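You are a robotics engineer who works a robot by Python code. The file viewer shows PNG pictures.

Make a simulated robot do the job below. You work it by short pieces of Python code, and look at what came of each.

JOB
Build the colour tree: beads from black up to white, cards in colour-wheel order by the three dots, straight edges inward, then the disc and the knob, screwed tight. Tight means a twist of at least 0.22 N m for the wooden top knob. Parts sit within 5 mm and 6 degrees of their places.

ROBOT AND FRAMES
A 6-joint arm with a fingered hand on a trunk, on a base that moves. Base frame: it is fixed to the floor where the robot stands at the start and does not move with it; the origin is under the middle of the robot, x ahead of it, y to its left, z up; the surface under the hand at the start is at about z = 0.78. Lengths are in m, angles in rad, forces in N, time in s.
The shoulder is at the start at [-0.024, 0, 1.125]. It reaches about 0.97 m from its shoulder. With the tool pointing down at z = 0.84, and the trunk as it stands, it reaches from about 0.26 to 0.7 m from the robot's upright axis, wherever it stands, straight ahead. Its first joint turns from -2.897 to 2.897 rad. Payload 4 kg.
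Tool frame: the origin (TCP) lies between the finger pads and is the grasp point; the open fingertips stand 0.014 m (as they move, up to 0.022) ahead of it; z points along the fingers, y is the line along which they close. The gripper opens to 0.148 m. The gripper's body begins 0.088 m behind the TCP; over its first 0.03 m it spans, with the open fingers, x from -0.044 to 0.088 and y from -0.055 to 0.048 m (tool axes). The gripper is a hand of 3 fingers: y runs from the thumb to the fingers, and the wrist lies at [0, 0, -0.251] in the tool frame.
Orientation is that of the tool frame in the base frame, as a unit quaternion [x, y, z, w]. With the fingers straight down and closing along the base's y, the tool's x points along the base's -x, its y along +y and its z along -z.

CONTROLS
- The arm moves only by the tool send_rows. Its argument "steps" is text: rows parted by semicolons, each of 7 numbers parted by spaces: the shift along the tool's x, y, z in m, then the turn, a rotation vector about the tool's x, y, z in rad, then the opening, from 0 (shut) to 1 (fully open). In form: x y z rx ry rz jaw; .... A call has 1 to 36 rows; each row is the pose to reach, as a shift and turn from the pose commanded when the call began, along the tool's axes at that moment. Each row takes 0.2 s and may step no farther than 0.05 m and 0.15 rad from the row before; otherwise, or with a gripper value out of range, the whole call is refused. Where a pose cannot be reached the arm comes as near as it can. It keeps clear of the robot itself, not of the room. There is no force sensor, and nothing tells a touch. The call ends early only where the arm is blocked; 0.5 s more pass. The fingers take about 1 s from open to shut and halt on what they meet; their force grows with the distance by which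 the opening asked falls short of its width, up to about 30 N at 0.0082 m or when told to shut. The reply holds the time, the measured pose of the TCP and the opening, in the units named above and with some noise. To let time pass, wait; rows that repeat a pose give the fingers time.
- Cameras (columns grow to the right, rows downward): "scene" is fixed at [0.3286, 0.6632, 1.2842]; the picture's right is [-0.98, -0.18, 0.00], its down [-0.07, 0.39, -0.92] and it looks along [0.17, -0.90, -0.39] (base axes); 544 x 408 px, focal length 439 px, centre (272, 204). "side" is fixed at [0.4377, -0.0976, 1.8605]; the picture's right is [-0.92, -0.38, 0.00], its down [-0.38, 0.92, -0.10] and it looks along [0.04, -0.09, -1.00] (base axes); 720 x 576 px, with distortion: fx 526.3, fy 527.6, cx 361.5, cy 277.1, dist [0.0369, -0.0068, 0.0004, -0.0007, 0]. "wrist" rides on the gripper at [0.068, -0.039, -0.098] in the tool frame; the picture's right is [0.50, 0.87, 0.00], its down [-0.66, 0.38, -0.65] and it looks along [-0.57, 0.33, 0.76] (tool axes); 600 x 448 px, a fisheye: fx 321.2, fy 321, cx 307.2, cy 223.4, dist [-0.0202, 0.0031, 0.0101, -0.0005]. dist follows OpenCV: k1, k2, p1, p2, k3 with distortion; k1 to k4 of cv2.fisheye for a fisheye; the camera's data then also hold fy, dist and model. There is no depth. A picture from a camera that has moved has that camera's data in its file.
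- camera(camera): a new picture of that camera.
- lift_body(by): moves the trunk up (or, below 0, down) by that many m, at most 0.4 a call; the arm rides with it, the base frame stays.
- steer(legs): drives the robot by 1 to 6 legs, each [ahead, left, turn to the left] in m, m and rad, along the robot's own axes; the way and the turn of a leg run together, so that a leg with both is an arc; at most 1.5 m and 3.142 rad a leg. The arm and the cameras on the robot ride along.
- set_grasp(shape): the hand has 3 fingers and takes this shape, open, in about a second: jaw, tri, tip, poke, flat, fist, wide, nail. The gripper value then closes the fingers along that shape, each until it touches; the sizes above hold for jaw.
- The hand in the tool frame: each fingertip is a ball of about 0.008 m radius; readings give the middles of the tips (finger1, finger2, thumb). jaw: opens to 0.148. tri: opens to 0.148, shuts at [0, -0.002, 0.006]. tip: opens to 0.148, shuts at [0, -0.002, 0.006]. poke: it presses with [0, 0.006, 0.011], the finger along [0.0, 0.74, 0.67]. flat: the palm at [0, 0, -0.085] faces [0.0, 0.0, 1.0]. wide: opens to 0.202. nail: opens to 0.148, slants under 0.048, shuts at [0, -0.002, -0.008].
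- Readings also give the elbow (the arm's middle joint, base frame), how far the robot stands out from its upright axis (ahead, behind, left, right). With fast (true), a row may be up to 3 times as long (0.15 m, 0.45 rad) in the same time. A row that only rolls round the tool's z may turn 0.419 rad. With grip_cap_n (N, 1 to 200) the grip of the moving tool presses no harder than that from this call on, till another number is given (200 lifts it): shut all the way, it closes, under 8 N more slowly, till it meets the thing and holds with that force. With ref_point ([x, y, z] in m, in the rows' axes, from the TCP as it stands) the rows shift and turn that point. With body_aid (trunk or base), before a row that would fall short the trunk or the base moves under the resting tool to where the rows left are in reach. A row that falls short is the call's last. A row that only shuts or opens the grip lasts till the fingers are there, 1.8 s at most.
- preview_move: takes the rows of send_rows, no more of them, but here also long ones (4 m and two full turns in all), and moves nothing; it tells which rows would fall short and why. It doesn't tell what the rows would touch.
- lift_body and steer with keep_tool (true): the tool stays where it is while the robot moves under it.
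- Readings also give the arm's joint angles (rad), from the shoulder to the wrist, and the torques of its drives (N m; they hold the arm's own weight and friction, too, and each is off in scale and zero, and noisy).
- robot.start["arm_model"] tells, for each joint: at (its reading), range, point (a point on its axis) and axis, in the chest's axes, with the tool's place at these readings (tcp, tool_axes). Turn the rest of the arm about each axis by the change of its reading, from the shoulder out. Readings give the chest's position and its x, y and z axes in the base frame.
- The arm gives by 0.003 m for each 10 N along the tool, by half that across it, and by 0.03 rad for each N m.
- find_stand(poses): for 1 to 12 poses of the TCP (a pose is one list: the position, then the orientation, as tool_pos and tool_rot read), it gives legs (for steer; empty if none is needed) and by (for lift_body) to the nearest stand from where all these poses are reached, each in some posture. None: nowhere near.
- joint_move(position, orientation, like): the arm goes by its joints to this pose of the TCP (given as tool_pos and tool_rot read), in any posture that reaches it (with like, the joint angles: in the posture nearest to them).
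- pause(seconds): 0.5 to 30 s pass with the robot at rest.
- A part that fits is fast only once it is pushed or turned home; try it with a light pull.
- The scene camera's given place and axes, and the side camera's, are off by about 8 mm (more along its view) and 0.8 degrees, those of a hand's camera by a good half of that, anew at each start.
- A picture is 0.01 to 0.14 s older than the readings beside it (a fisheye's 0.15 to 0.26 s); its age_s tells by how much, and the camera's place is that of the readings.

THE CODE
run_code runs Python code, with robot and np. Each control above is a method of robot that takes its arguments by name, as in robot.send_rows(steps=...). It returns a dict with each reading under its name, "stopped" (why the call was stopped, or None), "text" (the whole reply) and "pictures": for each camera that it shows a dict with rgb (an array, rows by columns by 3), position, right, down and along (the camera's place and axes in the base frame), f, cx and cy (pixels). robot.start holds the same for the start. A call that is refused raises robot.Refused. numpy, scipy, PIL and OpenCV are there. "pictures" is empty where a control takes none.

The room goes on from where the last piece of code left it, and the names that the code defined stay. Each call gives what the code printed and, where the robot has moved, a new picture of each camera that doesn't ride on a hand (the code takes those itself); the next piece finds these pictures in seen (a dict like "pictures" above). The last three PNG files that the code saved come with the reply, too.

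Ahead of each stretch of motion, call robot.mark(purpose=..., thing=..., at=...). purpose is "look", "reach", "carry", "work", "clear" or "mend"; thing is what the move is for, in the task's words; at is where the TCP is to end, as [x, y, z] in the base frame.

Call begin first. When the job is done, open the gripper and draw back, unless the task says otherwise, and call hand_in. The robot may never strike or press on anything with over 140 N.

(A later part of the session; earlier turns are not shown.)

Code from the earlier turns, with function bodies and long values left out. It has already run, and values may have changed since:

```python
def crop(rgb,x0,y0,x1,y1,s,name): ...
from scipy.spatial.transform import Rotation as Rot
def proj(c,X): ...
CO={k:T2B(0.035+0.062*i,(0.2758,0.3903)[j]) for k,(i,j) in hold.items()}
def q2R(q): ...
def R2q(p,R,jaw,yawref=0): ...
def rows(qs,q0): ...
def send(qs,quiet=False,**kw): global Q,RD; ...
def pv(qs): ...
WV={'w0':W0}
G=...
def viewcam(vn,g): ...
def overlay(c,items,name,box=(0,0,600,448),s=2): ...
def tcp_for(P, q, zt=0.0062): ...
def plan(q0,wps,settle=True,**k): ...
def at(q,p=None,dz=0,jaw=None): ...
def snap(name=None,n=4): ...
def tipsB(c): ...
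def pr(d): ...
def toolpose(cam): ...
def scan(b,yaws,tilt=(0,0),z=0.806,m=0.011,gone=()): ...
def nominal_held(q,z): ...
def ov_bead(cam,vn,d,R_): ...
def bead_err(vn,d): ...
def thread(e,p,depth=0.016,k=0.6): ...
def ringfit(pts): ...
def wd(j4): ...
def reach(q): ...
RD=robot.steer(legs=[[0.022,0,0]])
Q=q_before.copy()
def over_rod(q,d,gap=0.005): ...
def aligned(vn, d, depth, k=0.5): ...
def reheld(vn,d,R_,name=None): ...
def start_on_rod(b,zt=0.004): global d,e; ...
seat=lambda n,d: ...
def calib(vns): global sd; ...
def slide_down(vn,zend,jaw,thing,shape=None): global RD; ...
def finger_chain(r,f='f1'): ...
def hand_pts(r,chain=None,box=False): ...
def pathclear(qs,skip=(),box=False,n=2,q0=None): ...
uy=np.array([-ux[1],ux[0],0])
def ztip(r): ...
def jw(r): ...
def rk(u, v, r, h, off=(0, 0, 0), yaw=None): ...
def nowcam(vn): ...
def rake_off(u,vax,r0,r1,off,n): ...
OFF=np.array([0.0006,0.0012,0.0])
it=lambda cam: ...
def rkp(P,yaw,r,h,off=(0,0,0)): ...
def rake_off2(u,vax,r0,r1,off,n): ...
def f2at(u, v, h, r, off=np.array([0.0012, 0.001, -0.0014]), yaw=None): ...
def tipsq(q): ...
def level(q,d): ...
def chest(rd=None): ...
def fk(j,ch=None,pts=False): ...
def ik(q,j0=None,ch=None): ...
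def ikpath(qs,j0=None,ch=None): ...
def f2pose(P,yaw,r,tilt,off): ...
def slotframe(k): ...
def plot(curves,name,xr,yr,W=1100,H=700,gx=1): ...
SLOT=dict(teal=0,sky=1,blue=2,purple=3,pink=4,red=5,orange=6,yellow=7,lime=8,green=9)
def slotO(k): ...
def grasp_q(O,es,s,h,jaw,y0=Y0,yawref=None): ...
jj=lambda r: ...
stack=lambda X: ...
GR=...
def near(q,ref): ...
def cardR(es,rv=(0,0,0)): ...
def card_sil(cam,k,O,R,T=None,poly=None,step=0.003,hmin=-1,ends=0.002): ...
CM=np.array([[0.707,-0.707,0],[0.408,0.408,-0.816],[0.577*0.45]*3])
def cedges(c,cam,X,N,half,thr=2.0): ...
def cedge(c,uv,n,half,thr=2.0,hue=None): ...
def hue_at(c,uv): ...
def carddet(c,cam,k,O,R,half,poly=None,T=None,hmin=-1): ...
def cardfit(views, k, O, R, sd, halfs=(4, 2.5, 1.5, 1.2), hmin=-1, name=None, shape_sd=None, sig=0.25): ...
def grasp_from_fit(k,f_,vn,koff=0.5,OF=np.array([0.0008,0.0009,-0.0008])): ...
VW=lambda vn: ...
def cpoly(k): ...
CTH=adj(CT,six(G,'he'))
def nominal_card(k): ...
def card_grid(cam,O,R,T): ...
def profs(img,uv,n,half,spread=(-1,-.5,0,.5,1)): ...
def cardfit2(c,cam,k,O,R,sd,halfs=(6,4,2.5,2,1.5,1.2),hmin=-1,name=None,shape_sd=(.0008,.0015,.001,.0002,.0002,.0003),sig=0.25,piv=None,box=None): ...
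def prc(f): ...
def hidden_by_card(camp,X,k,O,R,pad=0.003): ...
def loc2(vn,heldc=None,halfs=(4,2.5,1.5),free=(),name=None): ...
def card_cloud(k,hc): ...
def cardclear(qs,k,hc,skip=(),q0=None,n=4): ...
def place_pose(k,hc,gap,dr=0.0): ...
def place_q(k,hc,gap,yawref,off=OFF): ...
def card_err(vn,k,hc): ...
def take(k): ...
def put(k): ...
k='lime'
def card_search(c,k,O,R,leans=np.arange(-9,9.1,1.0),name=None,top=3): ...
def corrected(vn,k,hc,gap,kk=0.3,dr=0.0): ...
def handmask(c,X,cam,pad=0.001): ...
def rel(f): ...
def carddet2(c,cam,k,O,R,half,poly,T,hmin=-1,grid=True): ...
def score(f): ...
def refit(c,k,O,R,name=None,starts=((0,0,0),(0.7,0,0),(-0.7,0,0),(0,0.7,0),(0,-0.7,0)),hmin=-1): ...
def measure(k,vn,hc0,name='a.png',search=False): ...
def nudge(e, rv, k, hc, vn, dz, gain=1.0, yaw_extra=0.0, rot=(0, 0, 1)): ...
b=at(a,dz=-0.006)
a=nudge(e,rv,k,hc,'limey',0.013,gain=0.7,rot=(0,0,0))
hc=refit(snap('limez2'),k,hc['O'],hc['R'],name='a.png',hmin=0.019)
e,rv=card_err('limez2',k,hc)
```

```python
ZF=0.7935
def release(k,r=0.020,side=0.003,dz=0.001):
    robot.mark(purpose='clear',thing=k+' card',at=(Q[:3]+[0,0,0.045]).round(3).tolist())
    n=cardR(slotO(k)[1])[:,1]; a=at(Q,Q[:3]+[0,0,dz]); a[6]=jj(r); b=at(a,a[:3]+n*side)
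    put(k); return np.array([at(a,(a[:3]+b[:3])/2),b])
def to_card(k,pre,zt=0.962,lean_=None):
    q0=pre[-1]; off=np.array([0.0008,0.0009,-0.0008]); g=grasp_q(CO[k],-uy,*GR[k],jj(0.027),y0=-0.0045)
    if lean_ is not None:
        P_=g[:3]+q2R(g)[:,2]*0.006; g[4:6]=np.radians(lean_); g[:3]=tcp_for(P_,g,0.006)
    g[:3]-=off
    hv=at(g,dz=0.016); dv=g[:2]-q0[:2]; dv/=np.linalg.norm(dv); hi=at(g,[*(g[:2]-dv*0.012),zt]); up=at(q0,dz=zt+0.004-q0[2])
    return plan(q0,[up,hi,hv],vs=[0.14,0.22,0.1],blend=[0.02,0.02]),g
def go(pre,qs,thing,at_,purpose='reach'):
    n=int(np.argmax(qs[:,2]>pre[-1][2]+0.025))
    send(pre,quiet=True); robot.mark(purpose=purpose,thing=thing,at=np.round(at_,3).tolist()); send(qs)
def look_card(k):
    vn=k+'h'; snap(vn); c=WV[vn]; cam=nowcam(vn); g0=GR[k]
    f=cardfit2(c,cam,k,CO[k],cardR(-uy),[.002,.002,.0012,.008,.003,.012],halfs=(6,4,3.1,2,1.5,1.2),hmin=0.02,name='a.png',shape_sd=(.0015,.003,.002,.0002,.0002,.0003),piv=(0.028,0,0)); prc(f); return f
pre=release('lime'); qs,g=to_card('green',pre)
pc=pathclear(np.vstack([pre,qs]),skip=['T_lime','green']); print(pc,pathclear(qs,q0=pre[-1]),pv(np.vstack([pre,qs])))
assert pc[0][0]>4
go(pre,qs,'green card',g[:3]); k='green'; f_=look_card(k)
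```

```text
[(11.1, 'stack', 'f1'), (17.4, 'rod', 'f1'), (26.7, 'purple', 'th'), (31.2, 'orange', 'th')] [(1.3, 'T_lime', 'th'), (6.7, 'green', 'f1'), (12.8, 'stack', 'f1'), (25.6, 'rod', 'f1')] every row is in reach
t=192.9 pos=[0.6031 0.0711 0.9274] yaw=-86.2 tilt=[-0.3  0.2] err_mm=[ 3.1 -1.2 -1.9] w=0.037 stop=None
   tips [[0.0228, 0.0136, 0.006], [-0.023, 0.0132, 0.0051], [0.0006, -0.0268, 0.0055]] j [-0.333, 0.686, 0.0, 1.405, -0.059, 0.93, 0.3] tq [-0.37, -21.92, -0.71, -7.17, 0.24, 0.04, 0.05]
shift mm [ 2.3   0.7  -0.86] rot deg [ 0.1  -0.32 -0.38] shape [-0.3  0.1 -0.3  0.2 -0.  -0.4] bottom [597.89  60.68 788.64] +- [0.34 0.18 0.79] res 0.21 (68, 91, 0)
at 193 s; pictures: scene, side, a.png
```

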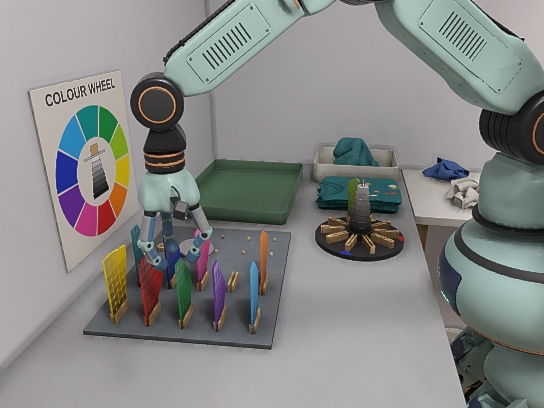

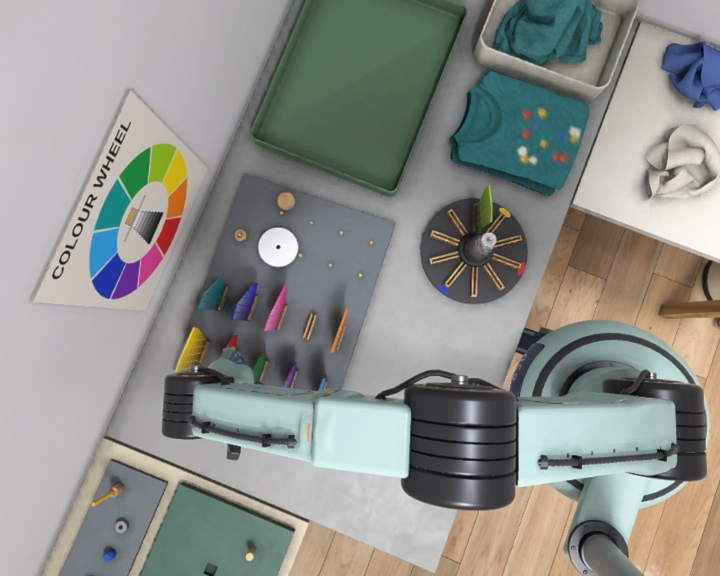

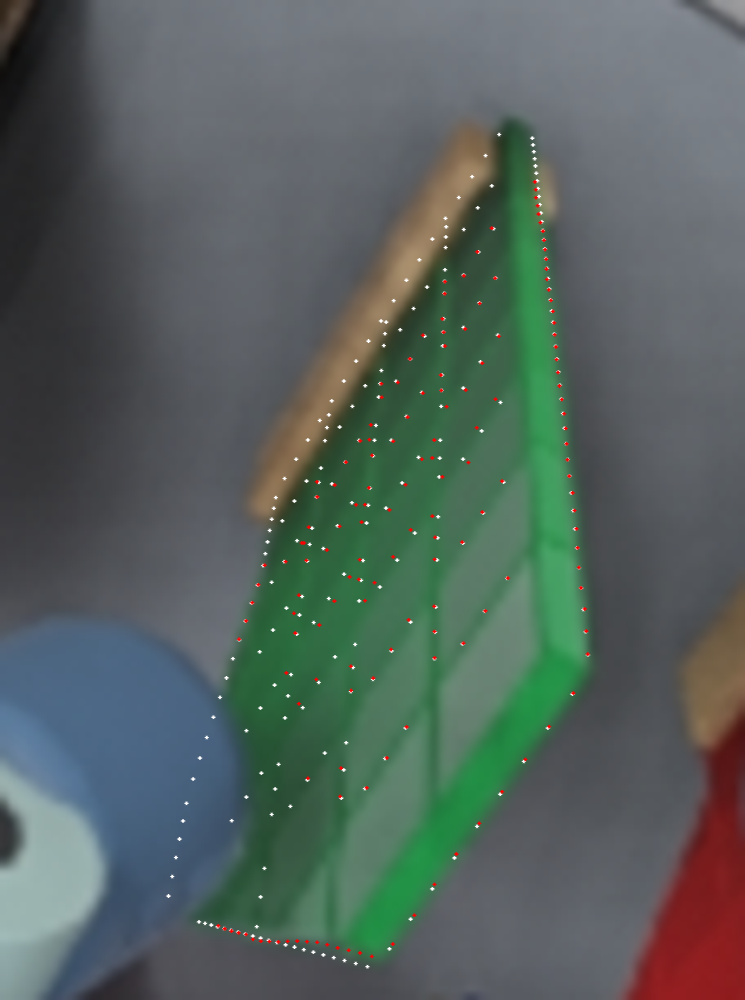

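```python
def pinch(k,f_,jaw=0.004,cap=8,koff=0.3):
    g=grasp_from_fit(k,f_,k+'h',koff=koff); print('move',((g-Q)[:4]*1000).round(1)); g[6]=jj(0.022)
    send(plan(Q,[g],v=0.05,settle=False),quiet=True); send([at(Q,jaw=jaw)],grip_cap_n=cap)
    snap(k+'g'); O,R=nominal_card(k); p,Rt=toolpose(nowcam(k+'g')); O=Rt.T@(f_['O']-p); R=Rt.T@f_['R']
    hc=refit(WV[k+'g'],k,O,R,name='a.png',hmin=0.02,starts=((0,0,0),)); prc(hc); print('kinematic foot z',round((RD['tool_pos'][2]-0.7895)*1000,1)); return hc
hc=pinch(k,f_)
```

```text
move [ -2.7  -0.4 -16.3  -2.3]
t=195.5 pos=[0.5999 0.0715 0.9116] yaw=-86.2 tilt=[-0.2  0.2] err_mm=[ 2.6 -0.4 -1.4] w=0.0001 stop=None
   tips [[0.0071, 0.0046, 0.0058], [-0.0061, 0.0053, 0.0062], [-0.0003, -0.0101, 0.0062]] j [-0.335, 0.703, 0.0, 1.424, -0.061, 0.894, 0.304] tq [-0.13, -20.82, -0.81, -6.73, 0.26, 0.14, 0.06]
shift mm [ 0.36 -0.52  1.69] rot deg [ 0.21 -0.26 -0.09] shape [ 0.  -0.   0.   0.1 -0.  -0. ] bottom [-10.9   -2.61 121.26] +- [0.31 0.17 0.74] res 0.1 (46, 70, 0)
kinematic foot z 122.1
at 195 s; pictures: scene, side, a.png
```

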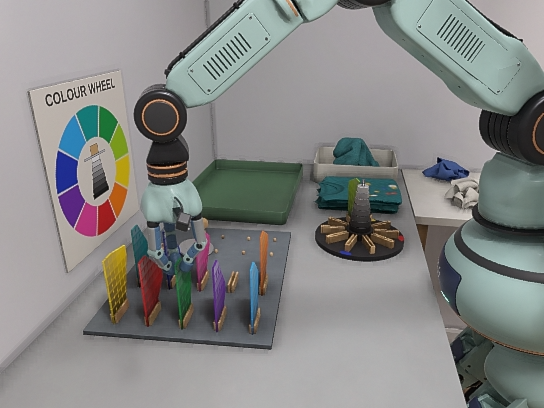

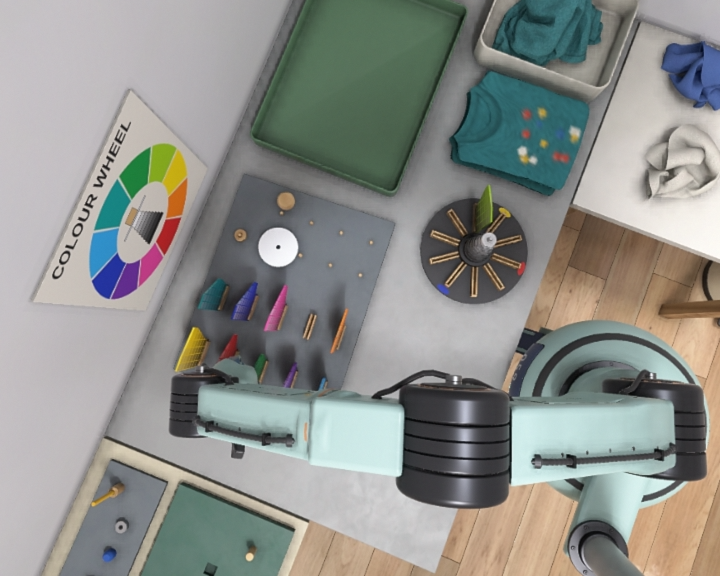

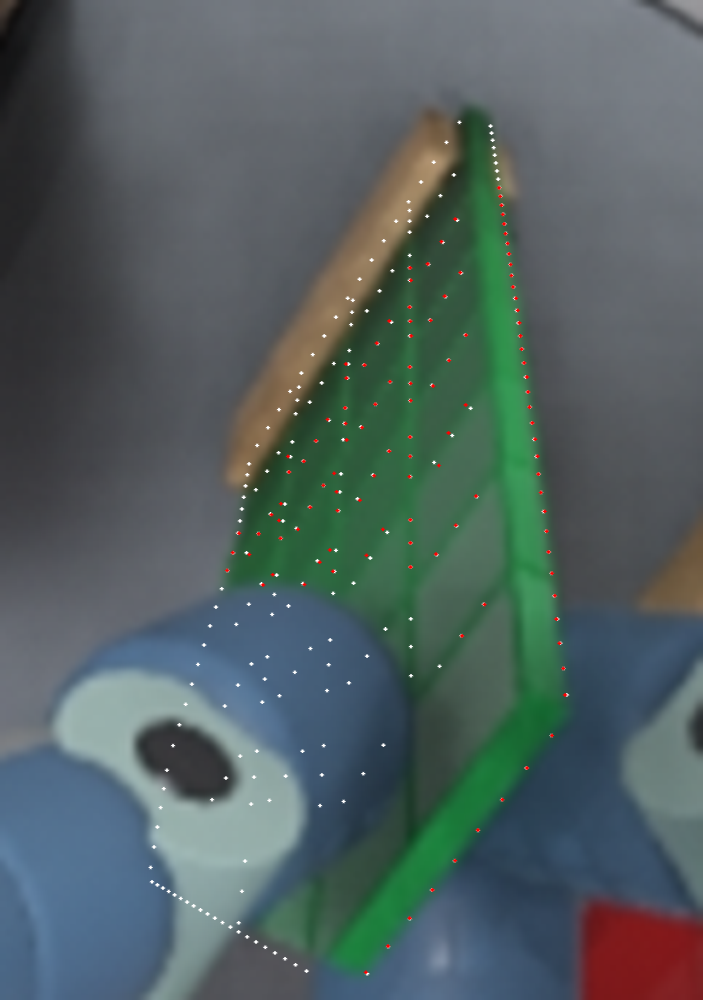

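```python
def carry_path(k,hc,yawref,zt=1.062,over=False,gap=0.007,dr=0.002,mid=None,v=0.22):
    p,R=place_pose(k,hc,gap,dr); t=R2q(p-OFF,R,Q[6],yawref); er=slotO(k)[1]
    w0=at(Q,dz=0.022); w1=at(Q,dz=zt-Q[2]); dv=Q[:2]-t[:2]; dv/=np.linalg.norm(dv)
    if over: w2=at(t,[*(t[:2]+er[:2]*0.012),zt+0.012]); bl=[0.005,0.022,0.02,0.01]
    else: w2=at(t,t[:3]+er*0.03+[0,0,0.075]); bl=[0.005,0.022,0.04,0.01]
    w3=at(t,dz=0.016); w=[w0,w1]+([] if mid is None else [mid(w1,w2)])+[w2,w3,t]
    if mid is not None: bl=bl[:2]+[0.04]+bl[2:]
    return plan(Q,w,vs=[0.07,0.2]+[v]*(len(w)-4)+[0.15,0.06],blend=bl),t
def check(qs,k,hc):
    a=cardclear(qs[3:-3],k,hc,q0=qs[2],skip=['h_'+k]); b=pathclear(qs); J=ikpath(qs); print(len(qs),'card',a,'hand',b,pv(qs),'j4max',J[:,3].max().round(2),'j6min',J[:,5].min().round(2),'j7',J[:,6].min().round(2),J[:,6].max().round(2),'reach',max(reach(q) for q in qs).round(3),min(reach(q) for q in qs).round(3)); return a,b
take(k)
qs,t=carry_path(k,hc,np.radians(-35),mid=lambda a,b:at((a*0.55+b*0.45),dz=a[2]-(a*0.55+b*0.45)[2]))
a,b=check(qs,k,hc)
```

```text
21 card [(18.9, 'stack'), (21.4, 'T_lime'), (32.4, 'orange'), (34.6, 'pink')] hand [(16.4, 'T_lime', 'th'), (20.5, 'rod', 'f1'), (27.7, 'purple', 'th'), (36.0, 'red', 'f1')] every row is in reach j4max 2.23 j6min 0.57 j7 -1.76 0.3 reach 0.615 0.387
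at 195 s; pictures: scene, side
```

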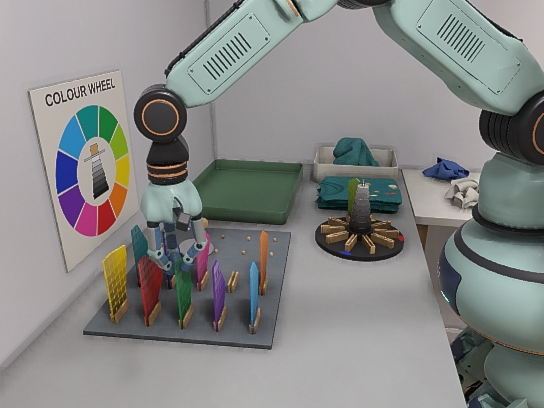

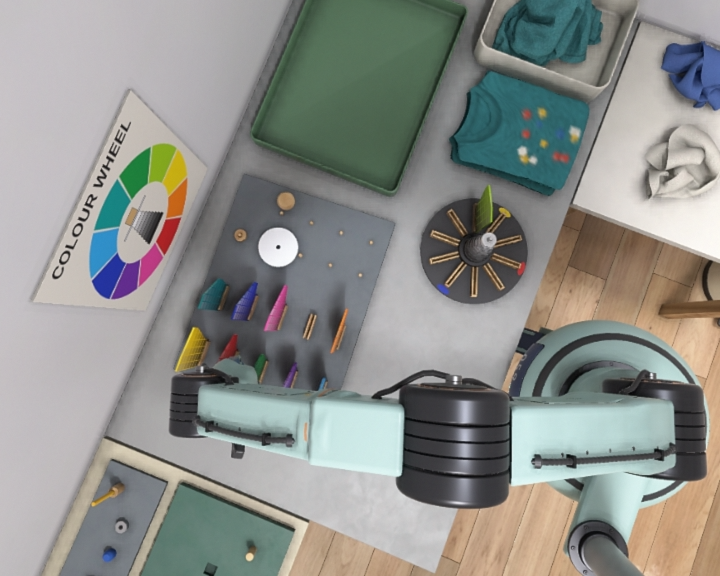

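```python
robot.mark(purpose='carry',thing=k+' card',at=(t[:3]-[0,0,0.024]).round(3).tolist())
send(qs)
hc,e,rv=measure(k,k+'u',hc,search=True); crop(WV[k+'u']['rgb'],200,0,440,260,4,'b.png')
```

```text
t=200.1 pos=[ 0.3364 -0.3517  0.9395] yaw=-35.4 tilt=[-0.4  0.5] err_mm=[-1.   0.2  0.8] w=0.0007 stop=None
   tips [[0.005, 0.0053, 0.0063], [-0.005, 0.0054, 0.0053], [-0.0003, -0.0101, 0.0062]] j [0.672, 0.25, 0.0, 2.232, 0.136, 0.565, -1.737] tq [1.29, -13.44, -0.83, -5.33, 0.15, -0.01, 0.1]
shift mm [-1.05 -0.87  4.82] rot deg [2.8  0.61 0.78] shape [-0.   0.   0.   0.1 -0.1  0. ] bottom [ -7.66   2.48 118.14] +- [0.34 0.16 0.78] res 0.17 (52, 71, 0)
loc greenu [87, 33] 0.2 [-0.24  0.07 -0.02  0.28  0.45 -0.2 ]
bottom-slot (radial,side,gap) mm [-2.21  2.99 10.76] card rot deg (lean,in-plane,yaw) [2.22 0.85 0.55] tool-cmd [-0.99  0.76  0.66]
at 200 s; pictures: scene, side, a.png, b.png
```

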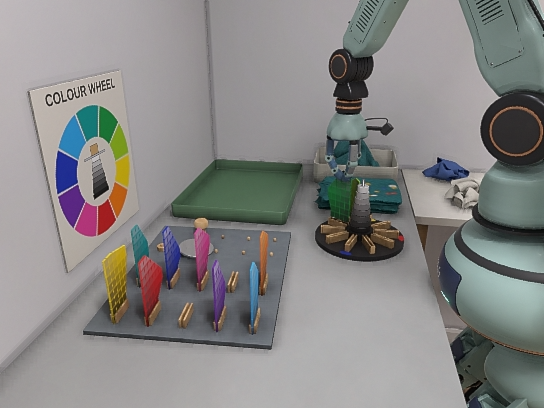

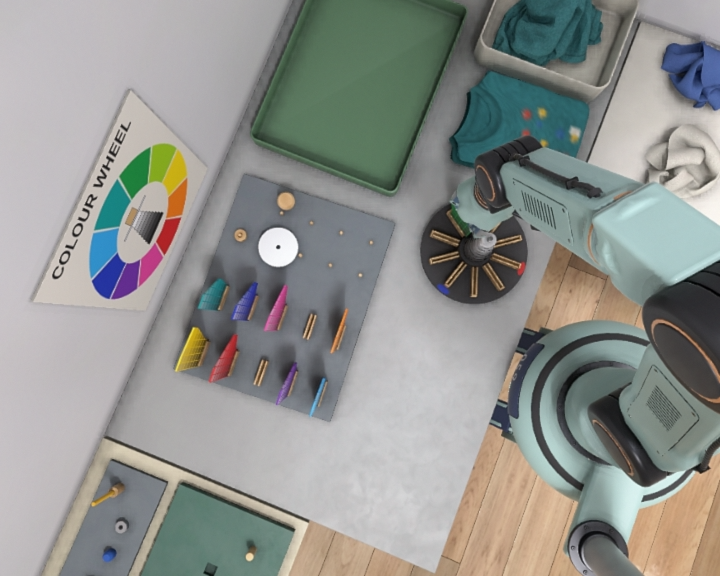

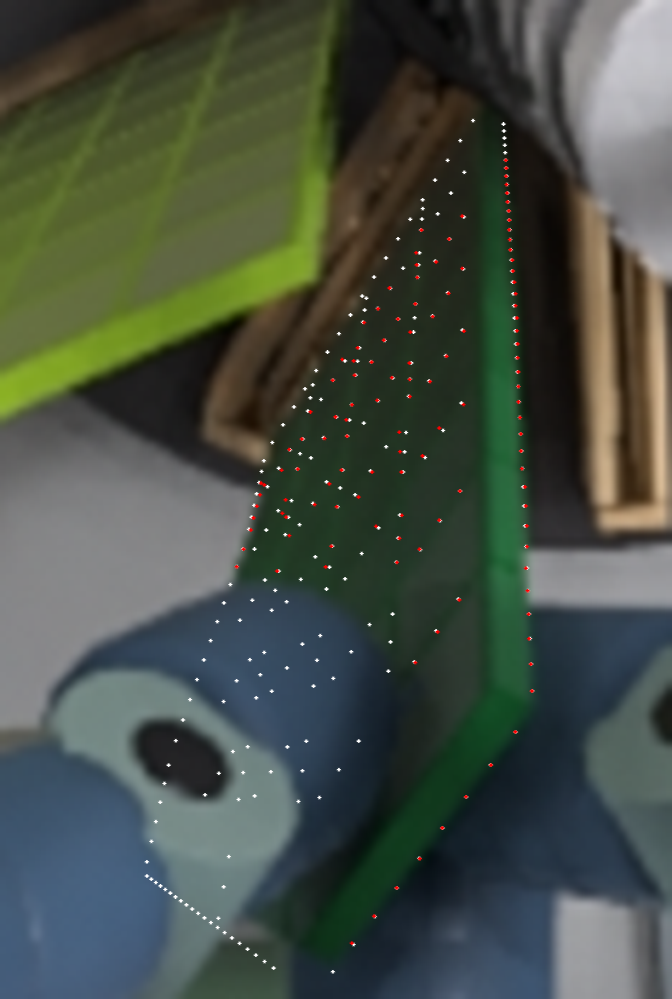

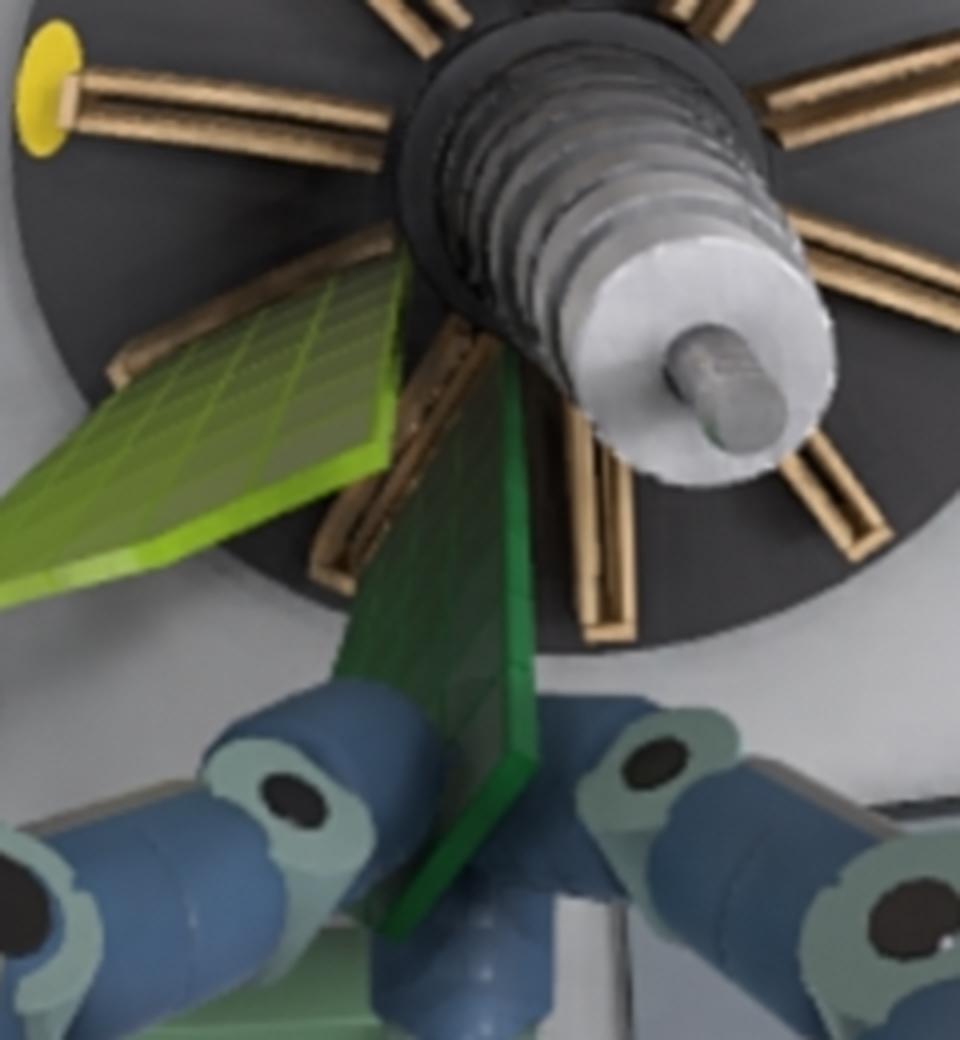

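```python
def prep(c,gam=0.7): c['cc']=(255*(c['rgbf']/255)**gam*0.95)@CM.T; return c
def anchored(k,hcg,f):
    piv=np.array([GR[k][0],0,GR[k][1]]); P_=hcg['O']+hcg['R']@piv+np.array([0.0003,0,-0.0007]); return P_-f['R']@piv,f['R']
def refit(c,k,O,R,name=None,starts=((0,0,0),(0.7,0,0),(-0.7,0,0),(0,0.7,0),(0,-0.7,0)),hmin=-1,anchor=None):
    piv=np.array([GR[k][0],0,GR[k][1]]); fs=[]; sd=[.0015,.0007,.001 if anchor is None else .0005,.02,.015,.03]
    def anch(O,R):
        if anchor is None: return O
        P_=O+R@piv; z=(anchor['O']+anchor['R']@piv)[2]-0.0008; cp=CTH['position']; return cp+(P_-cp)*(z-cp[2])/(P_[2]-cp[2])-R@piv
    for s in starts:
        R2=R@Rot.from_rotvec(np.radians(s)).as_matrix(); fs.append(cardfit2(c,CTH,k,anch(O+R@piv-R2@piv,R2),R2,sd,halfs=(3.1,2.5,2,1.5,1.2),hmin=hmin))
    f=max(fs,key=score); f=cardfit2(c,CTH,k,anch(f['O'],f['R']),f['R'],sd,halfs=(2,1.5,1.2),name=name,hmin=hmin); O0,R0=nominal_card(k)
    f['x'][:3]=R0.T@(f['O']+f['R']@piv-O0-R0@piv); f['x'][3:6]=Rot.from_matrix(R0.T@f['R']).as_rotvec(); f['scores']=[round(score(x)) for x in fs]; return f
HG={}
O,R=nominal_card(k); HG[k]=refit(WV[k+'g'],k,O+R@[0.0004,-0.0005,0.001],R,hmin=0.02,starts=((0,0,0),)); prc(HG[k])
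c=prep(snap(k+'u',n=16)); hc=refit(c,k,hc['O'],hc['R'],name='a.png',anchor=HG[k]); prc(hc); print(hc['scores']); loc2(k+'u',(k,hc)); e,rv=card_err(k+'u',k,hc)
im=(255*(c['rgbf']/255)**0.45).astype(np.uint8); crop(im,260,70,360,250,6,'b.png')
O,er=slotO('lime'); fl=cardfit2(c,viewcam(k+'u',G),'lime',O,cardR(er),[.001,.0003,.002,.02,.003,.005],hmin=0.02,piv=(0.028,0,0)); prc(fl)
```

```text
shift mm [ 0.09 -0.69  2.18] rot deg [ 0.23 -0.29 -0.08] shape [ 0.  -0.   0.   0.1 -0.  -0. ] bottom [-10.69  -2.73 120.77] +- [0.31 0.17 0.74] res 0.09 (46, 69, 0)
shift mm [-0.16 -0.18  3.11] rot deg [2.63 0.85 0.79] shape [-0.   0.   0.   0.2 -0.1 -0. ] bottom [ -8.07   2.83 119.9 ] +- [0.26 0.12 0.47] res 0.19 (52, 77, 0)
[85, 82, 84, 84, 82]
loc greenu [87, 33] 0.19 [-0.24  0.07 -0.02  0.28  0.44 -0.21]
bottom-slot (radial,side,gap) mm [-1.81  3.32  9.  ] card rot deg (lean,in-plane,yaw) [2.05 1.09 0.56] tool-cmd [-0.99  0.75  0.66]
shift mm [ 0.08 -0.07  1.37] rot deg [ 1.59 -0.34 -0.04] shape [-0.2  0.6 -1.1 -0.1 -0.  -0.2] bottom [ 312.56 -380.99  794.87] +- [0.18 0.14 0.66] res 0.18 (74, 103, 0)
at 200 s; pictures: a.png, b.png
```

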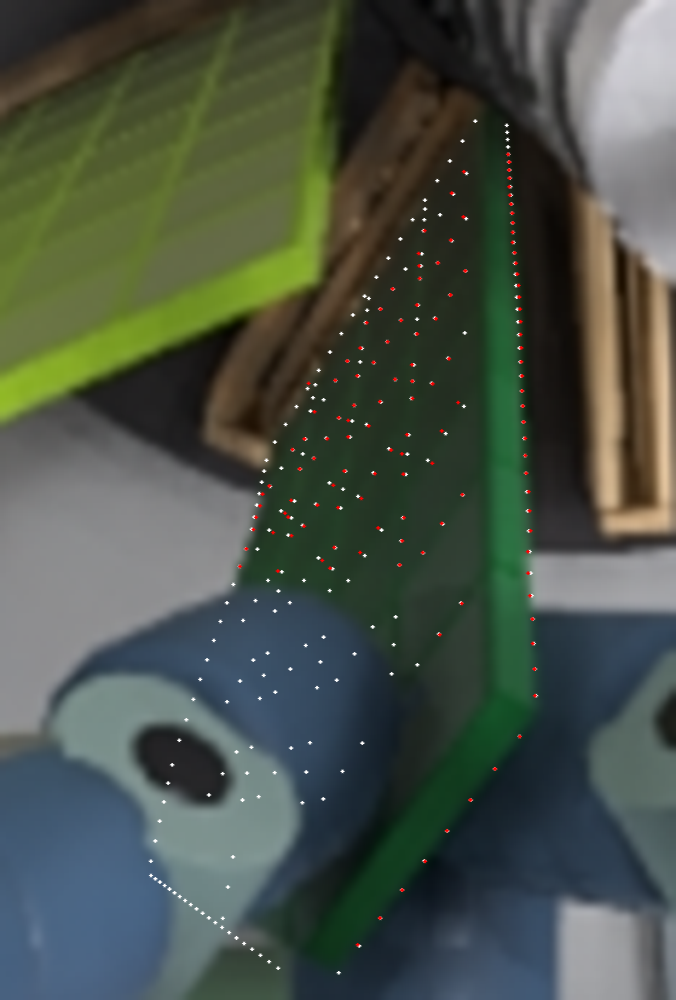

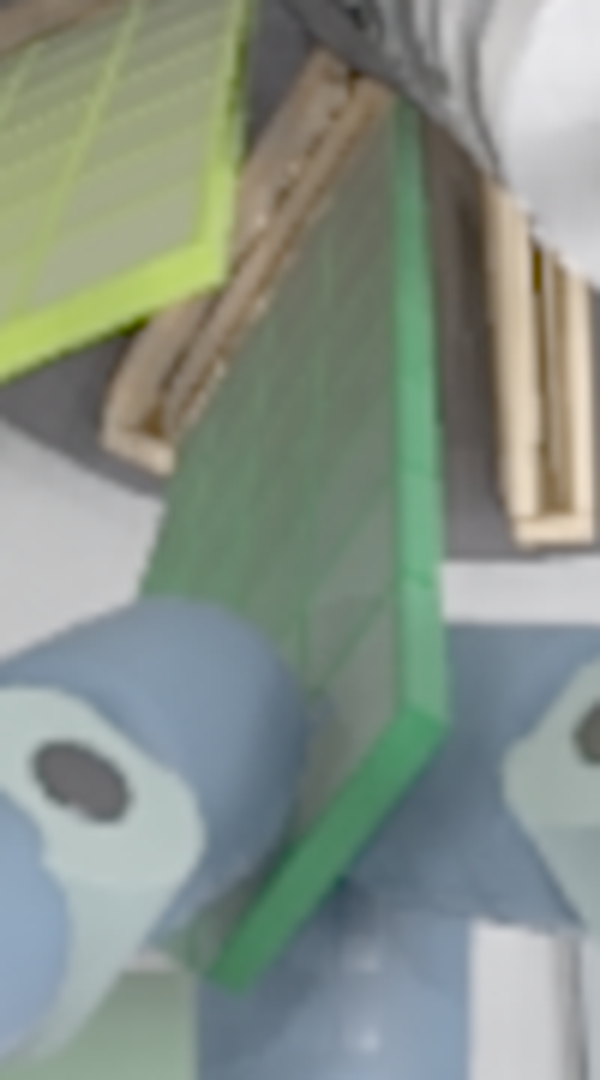

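```python
def footview(vn,k,hc,name='b.png'):
    c=WV[vn]; cam=viewcam(vn,G); X,N,Tg,I=card_sil(CTH,k,hc['O'],hc['R'],hc['T'],hc['P'],step=0.006,ends=0.0); uv=proj(CTH,X); f=uv[I==0]
    O,er,n=slotframe(SLOT[k]); S=np.array([O+er*r+n*s for r in (0.036,0.063,0.09) for s in(-0.0028,0.0028)]+[O+er*0.0906+n*s for s in (-0.005,0.005)])
    b=(int(f[:,0].min()-20),int(f[:,1].min()-14),int(f[:,0].max()+22),int(f[:,1].max()+16))
    overlay({'rgb':(255*(c['rgbf']/255)**0.55).astype(np.uint8)},[(uv,(255,255,255)),(proj(cam,S),(0,255,255))],name,b,10)
def measure(k,vn,hc0,name='a.png',search=False,hmin=-1):
    c=prep(snap(vn,n=10))
    hc=None if search else refit(c,k,hc0['O'],hc0['R'],name=name,anchor=HG[k],hmin=hmin)
    if hc is None or hc['res']>0.27:
        hc=card_search(c,k,hc0['O'],hc0['R']); hc=refit(c,k,hc['O'],hc['R'],name=name,anchor=HG[k],hmin=hmin)
    prc(hc); loc2(vn,(k,hc)); footview(vn,k,hc); return (hc,*card_err(vn,k,hc))
t=corrected(k+'u',k,hc,0.002,kk=0.15); print(((t-Q)[:3]*1000).round(1),np.degrees((t-Q)[3:6]).round(1))
send(plan(Q,[t],v=0.03,w=0.2))
hc,e,rv=measure(k,k+'v',hc)
```

```text
[-0.   1.1 -7.1] [-0.6 -2.3  0.3]
t=201.1 pos=[ 0.3363 -0.3504  0.9311] yaw=-35.6 tilt=[-2.4  0.7] err_mm=[-1.1  0.5 -0.5] w=0.0007 stop=None
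   tips [[0.005, 0.0053, 0.0063], [-0.005, 0.0054, 0.0053], [-0.0003, -0.0101, 0.0062]] j [0.644, 0.255, 0.0, 2.255, 0.077, 0.51, -1.655] tq [1.1, -14.05, -0.81, -4.77, 0.15, -0.02, 0.12]
shift mm [-0.22 -0.12  3.03] rot deg [2.61 1.16 1.01] shape [-0.1  0.1  0.   0.2 -0.   0. ] bottom [ -7.35   2.87 120.02] +- [0.28 0.13 0.47] res 0.21 (51, 72, 0)
loc greenv [82, 31] 0.19 [-0.08  0.35  0.13  0.9   0.17 -0.84]
bottom-slot (radial,side,gap) mm [-1.17  1.06  0.96] card rot deg (lean,in-plane,yaw) [0.27 0.36 0.42] tool-cmd [-0.84  1.34 -0.33]
at 201 s; pictures: scene, side, a.png, b.png
```

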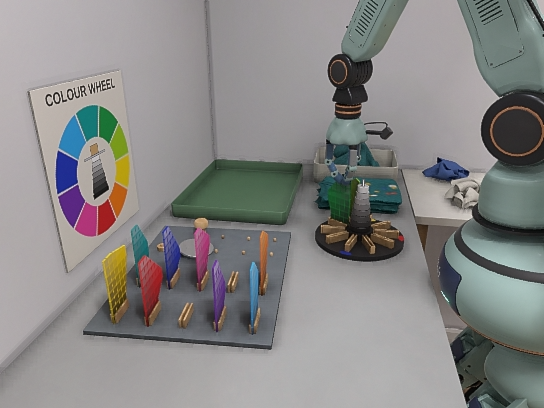

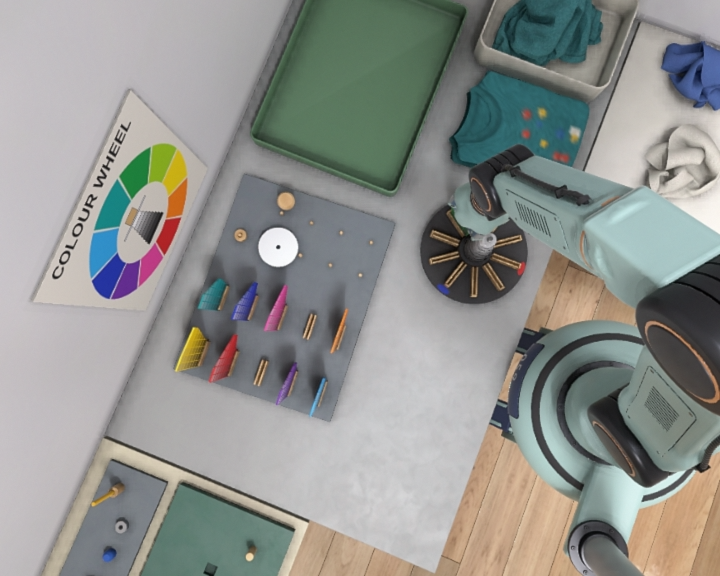

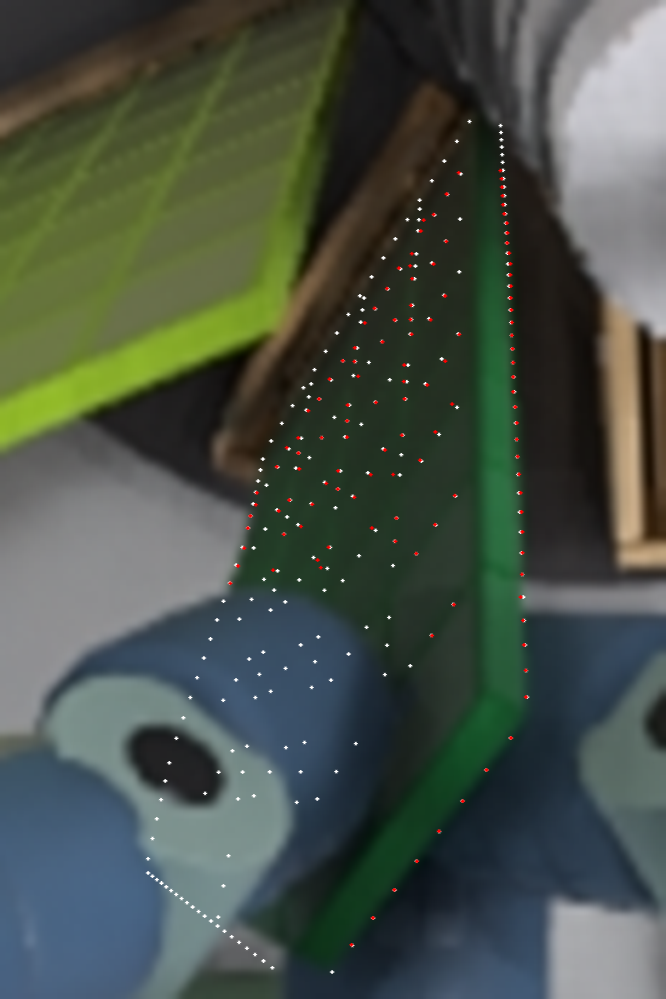

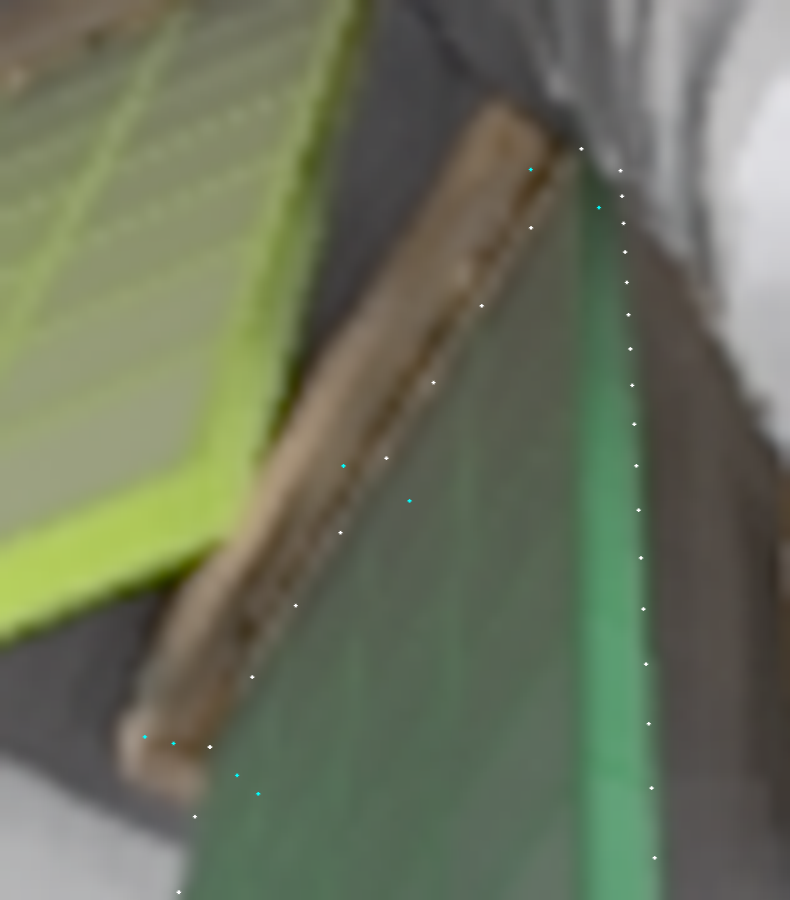

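```python
def start_in(k,vn,depth=0.0055,gain=0.9):
    a=nudge(e,rv,k,hc,vn,max(0,e[2]-0.0012),gain=gain); g=min(e[2],0.0012); tot=g+depth
    send([(Q+a)/2,a]+[at(a,dz=-tot*f) for f in (0.2,0.55,0.97,1)])
start_in(k,k+'v')
hc,e,rv=measure(k,k+'w',hc,hmin=0.008)
```

```text
t=202.6 pos=[ 0.3366 -0.3493  0.9263] yaw=-36.3 tilt=[-2.4  0.7] err_mm=[-1.2  2.9  1.2] w=0.0007 stop=None
   tips [[0.005, 0.0053, 0.0063], [-0.005, 0.0054, 0.0053], [-0.0003, -0.0101, 0.0062]] j [0.646, 0.269, 0.0, 2.258, 0.079, 0.494, -1.649] tq [1.5, -12.69, -0.62, -5.0, 0.19, -0.04, 0.03]
shift mm [-0.24 -0.16  3.09] rot deg [2.68 0.82 0.83] shape [-0.   0.   0.   0.2 -0.  -0. ] bottom [ -8.05   2.95 119.91] +- [0.28 0.13 0.47] res 0.19 (47, 69, 0)
loc greenw [79, 29] 0.19 [ 0.31 -1.09 -0.42 -2.38 -0.4  -0.23]
bottom-slot (radial,side,gap) mm [ 1.04 -0.12 -4.4 ] card rot deg (lean,in-plane,yaw) [ 0.19 -0.18 -0.22] tool-cmd [-0.78  1.32  0.61]
at 203 s; pictures: scene, side, a.png, b.png
```

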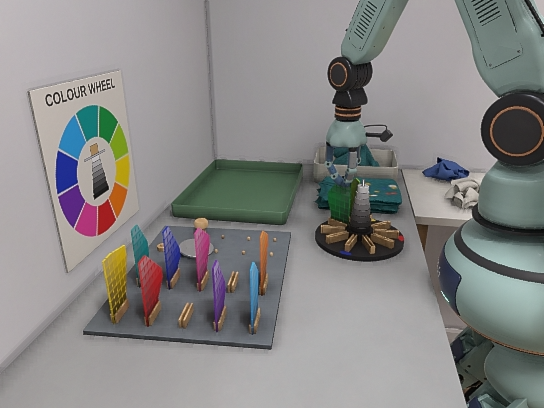

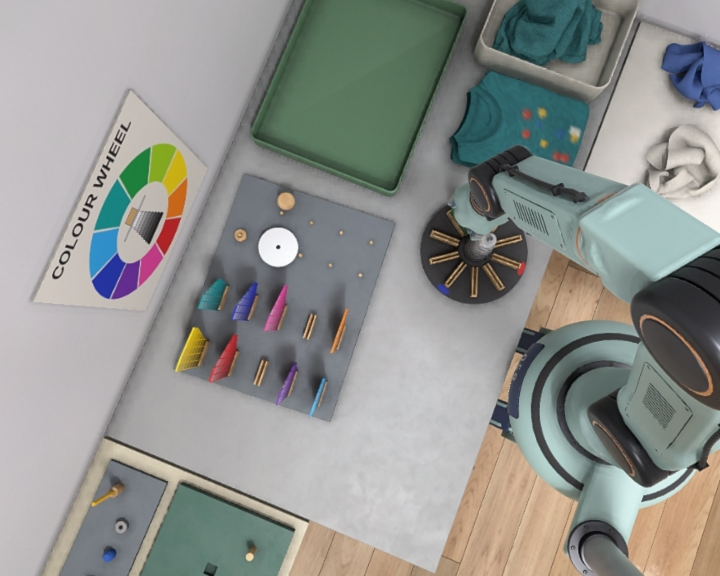

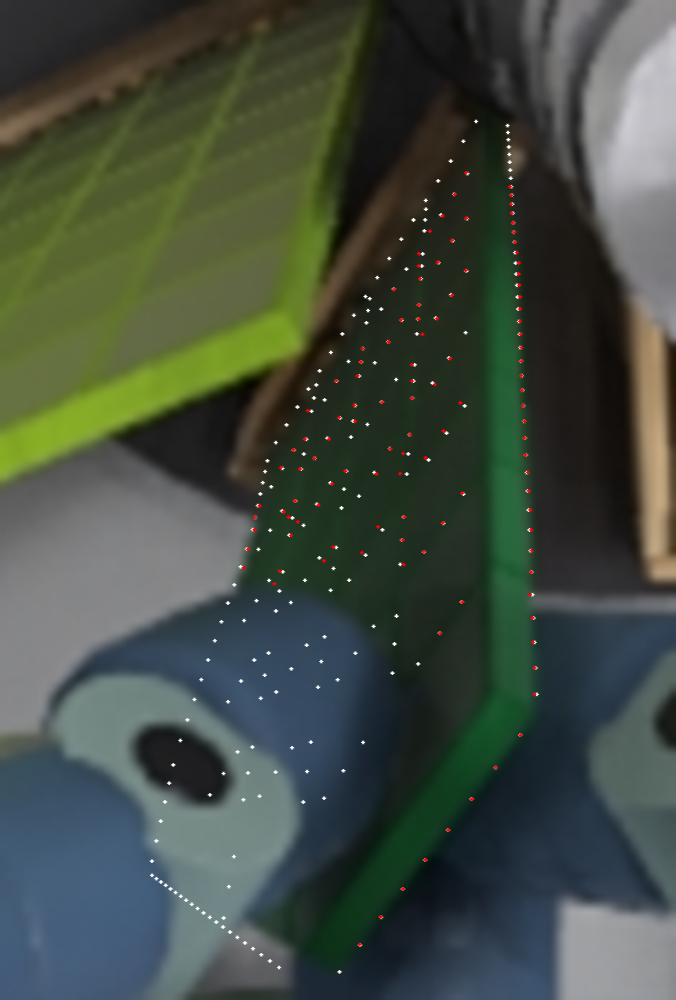

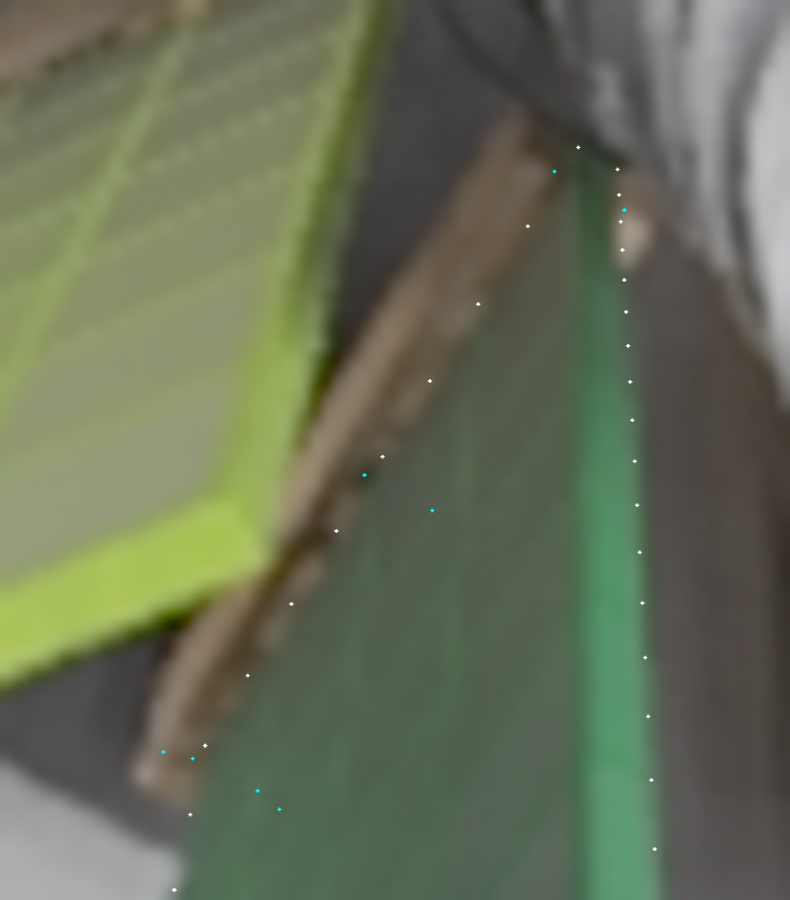

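```python
def home(k,vn,depth=0.0178):
    global hc,e,rv
    a=nudge(e,rv,k,hc,vn,depth+e[2],gain=0.6,rot=(0,0,0)); send(plan(Q,[a],v=0.03))
    c=prep(snap(k+'z',n=6)); hc=refit(c,k,hc['O'],hc['R'],name='a.png',hmin=0.019,anchor=HG[k],starts=((0,0,0),)); prc(hc); loc2(k+'z',(k,hc)); e,rv=card_err(k+'z',k,hc)
home(k,k+'w')
```

```text
t=203.7 pos=[ 0.3364 -0.3499  0.9142] yaw=-36.3 tilt=[-2.4  0.7] err_mm=[-0.9  1.9  2.4] w=0.0008 stop=None
   tips [[0.0062, 0.004, 0.0065], [-0.005, 0.0054, 0.0053], [-0.0003, -0.0101, 0.0062]] j [0.642, 0.3, 0.0, 2.264, 0.084, 0.457, -1.651] tq [0.78, -11.6, -0.8, -4.81, 0.25, -0.26, 0.13]
shift mm [-0.29 -0.06  3.17] rot deg [2.65 0.28 0.85] shape [-0.   0.   0.   0.2 -0.  -0. ] bottom [ -9.09   3.   119.75] +- [0.31 0.15 0.47] res 0.19 (41, 60, 0)
loc greenz [75, 35] 0.2 [-0.59 -0.35  0.01 -0.74  1.    0.04]
bottom-slot (radial,side,gap) mm [  0.5   -0.12 -16.55] card rot deg (lean,in-plane,yaw) [ 0.19 -0.58 -0.16] tool-cmd [-1.44  1.57  1.71]
at 204 s; pictures: scene, side, a.png
```

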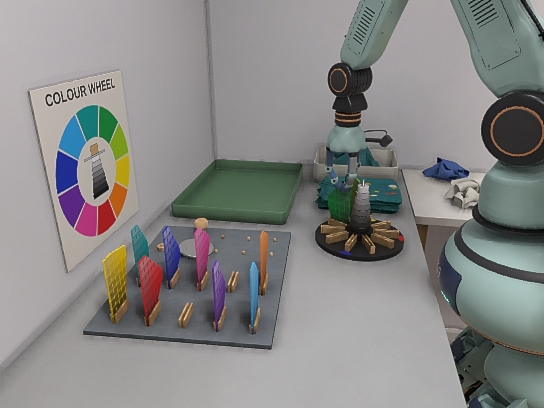

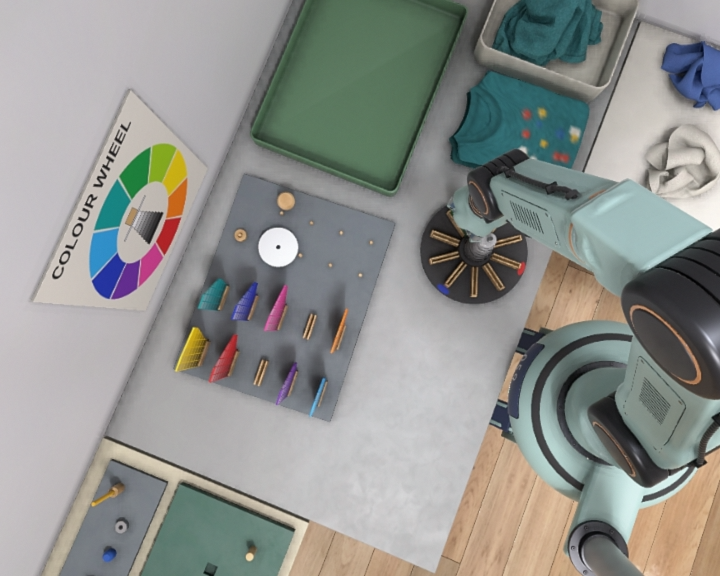

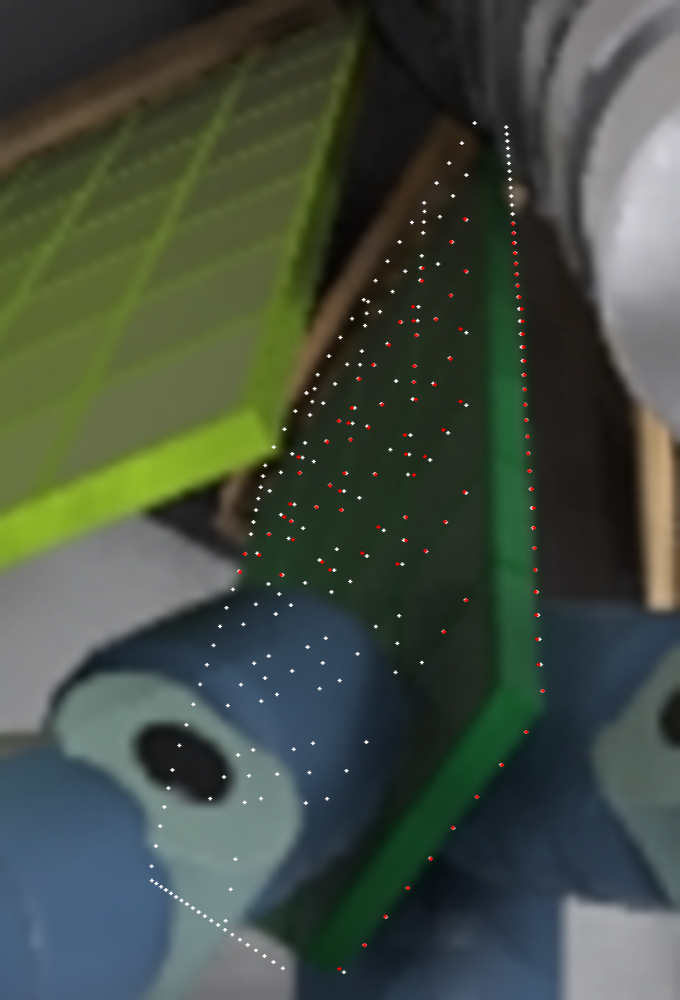

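```python
pre=release('green',r=0.018,side=0.0035); qs,g=to_card('teal',pre)
print(pathclear(pre,skip=['T_green']),pathclear(qs,q0=pre[-1]),pv(np.vstack([pre,qs]))); J=ikpath(np.vstack([pre,qs])); print(J[-8:].round(2),[round(reach(q),3) for q in qs[-8:]],reach(g))
print(robot.preview_move(steps=rows(np.vstack([pre,qs]),Q))['text'][:600])
```

```text
[(1.1, 'T_lime', 'th'), (8.1, 'stack', 'f1')] [(1.0, 'T_green', 'th'), (3.7, 'T_lime', 'th'), (7.0, 'teal', 'f1'), (26.7, 'blue', 'th')] every row is in reach
[[ 0.05  0.53  0.    1.58 -0.01  0.91 -0.41  0.  ]
 [ 0.    0.61  0.    1.43 -0.01  0.97 -0.29  0.  ]
 [-0.04  0.7   0.    1.26 -0.01  1.06 -0.17  0.  ]
 [-0.08  0.8   0.    1.05 -0.01  1.16 -0.06  0.  ]
 [-0.11  0.93  0.    0.82 -0.02  1.27  0.04  0.  ]
 [-0.12  1.    0.    0.73 -0.02  1.28  0.06  0.  ]
 [-0.12  1.02  0.    0.71 -0.02  1.28  0.06  0.  ]
 [-0.12  1.02  0.    0.71 -0.02  1.28  0.06  0.  ]] [np.float64(0.561), np.float64(0.593), np.float64(0.626), np.float64(0.66), np.float64(0.691), np.float64(0.699), np.float64(0.701), np.float64(0.701)] 0.7001466716592514
every row is in reach
fingertips at the last pose, as now bent (base frame): [[0.736, -0.026, 0.922], [0.738, -0.037, 0.922], [0.722, -0.033, 0.922]]
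at 204 s; pictures: scene, side
```

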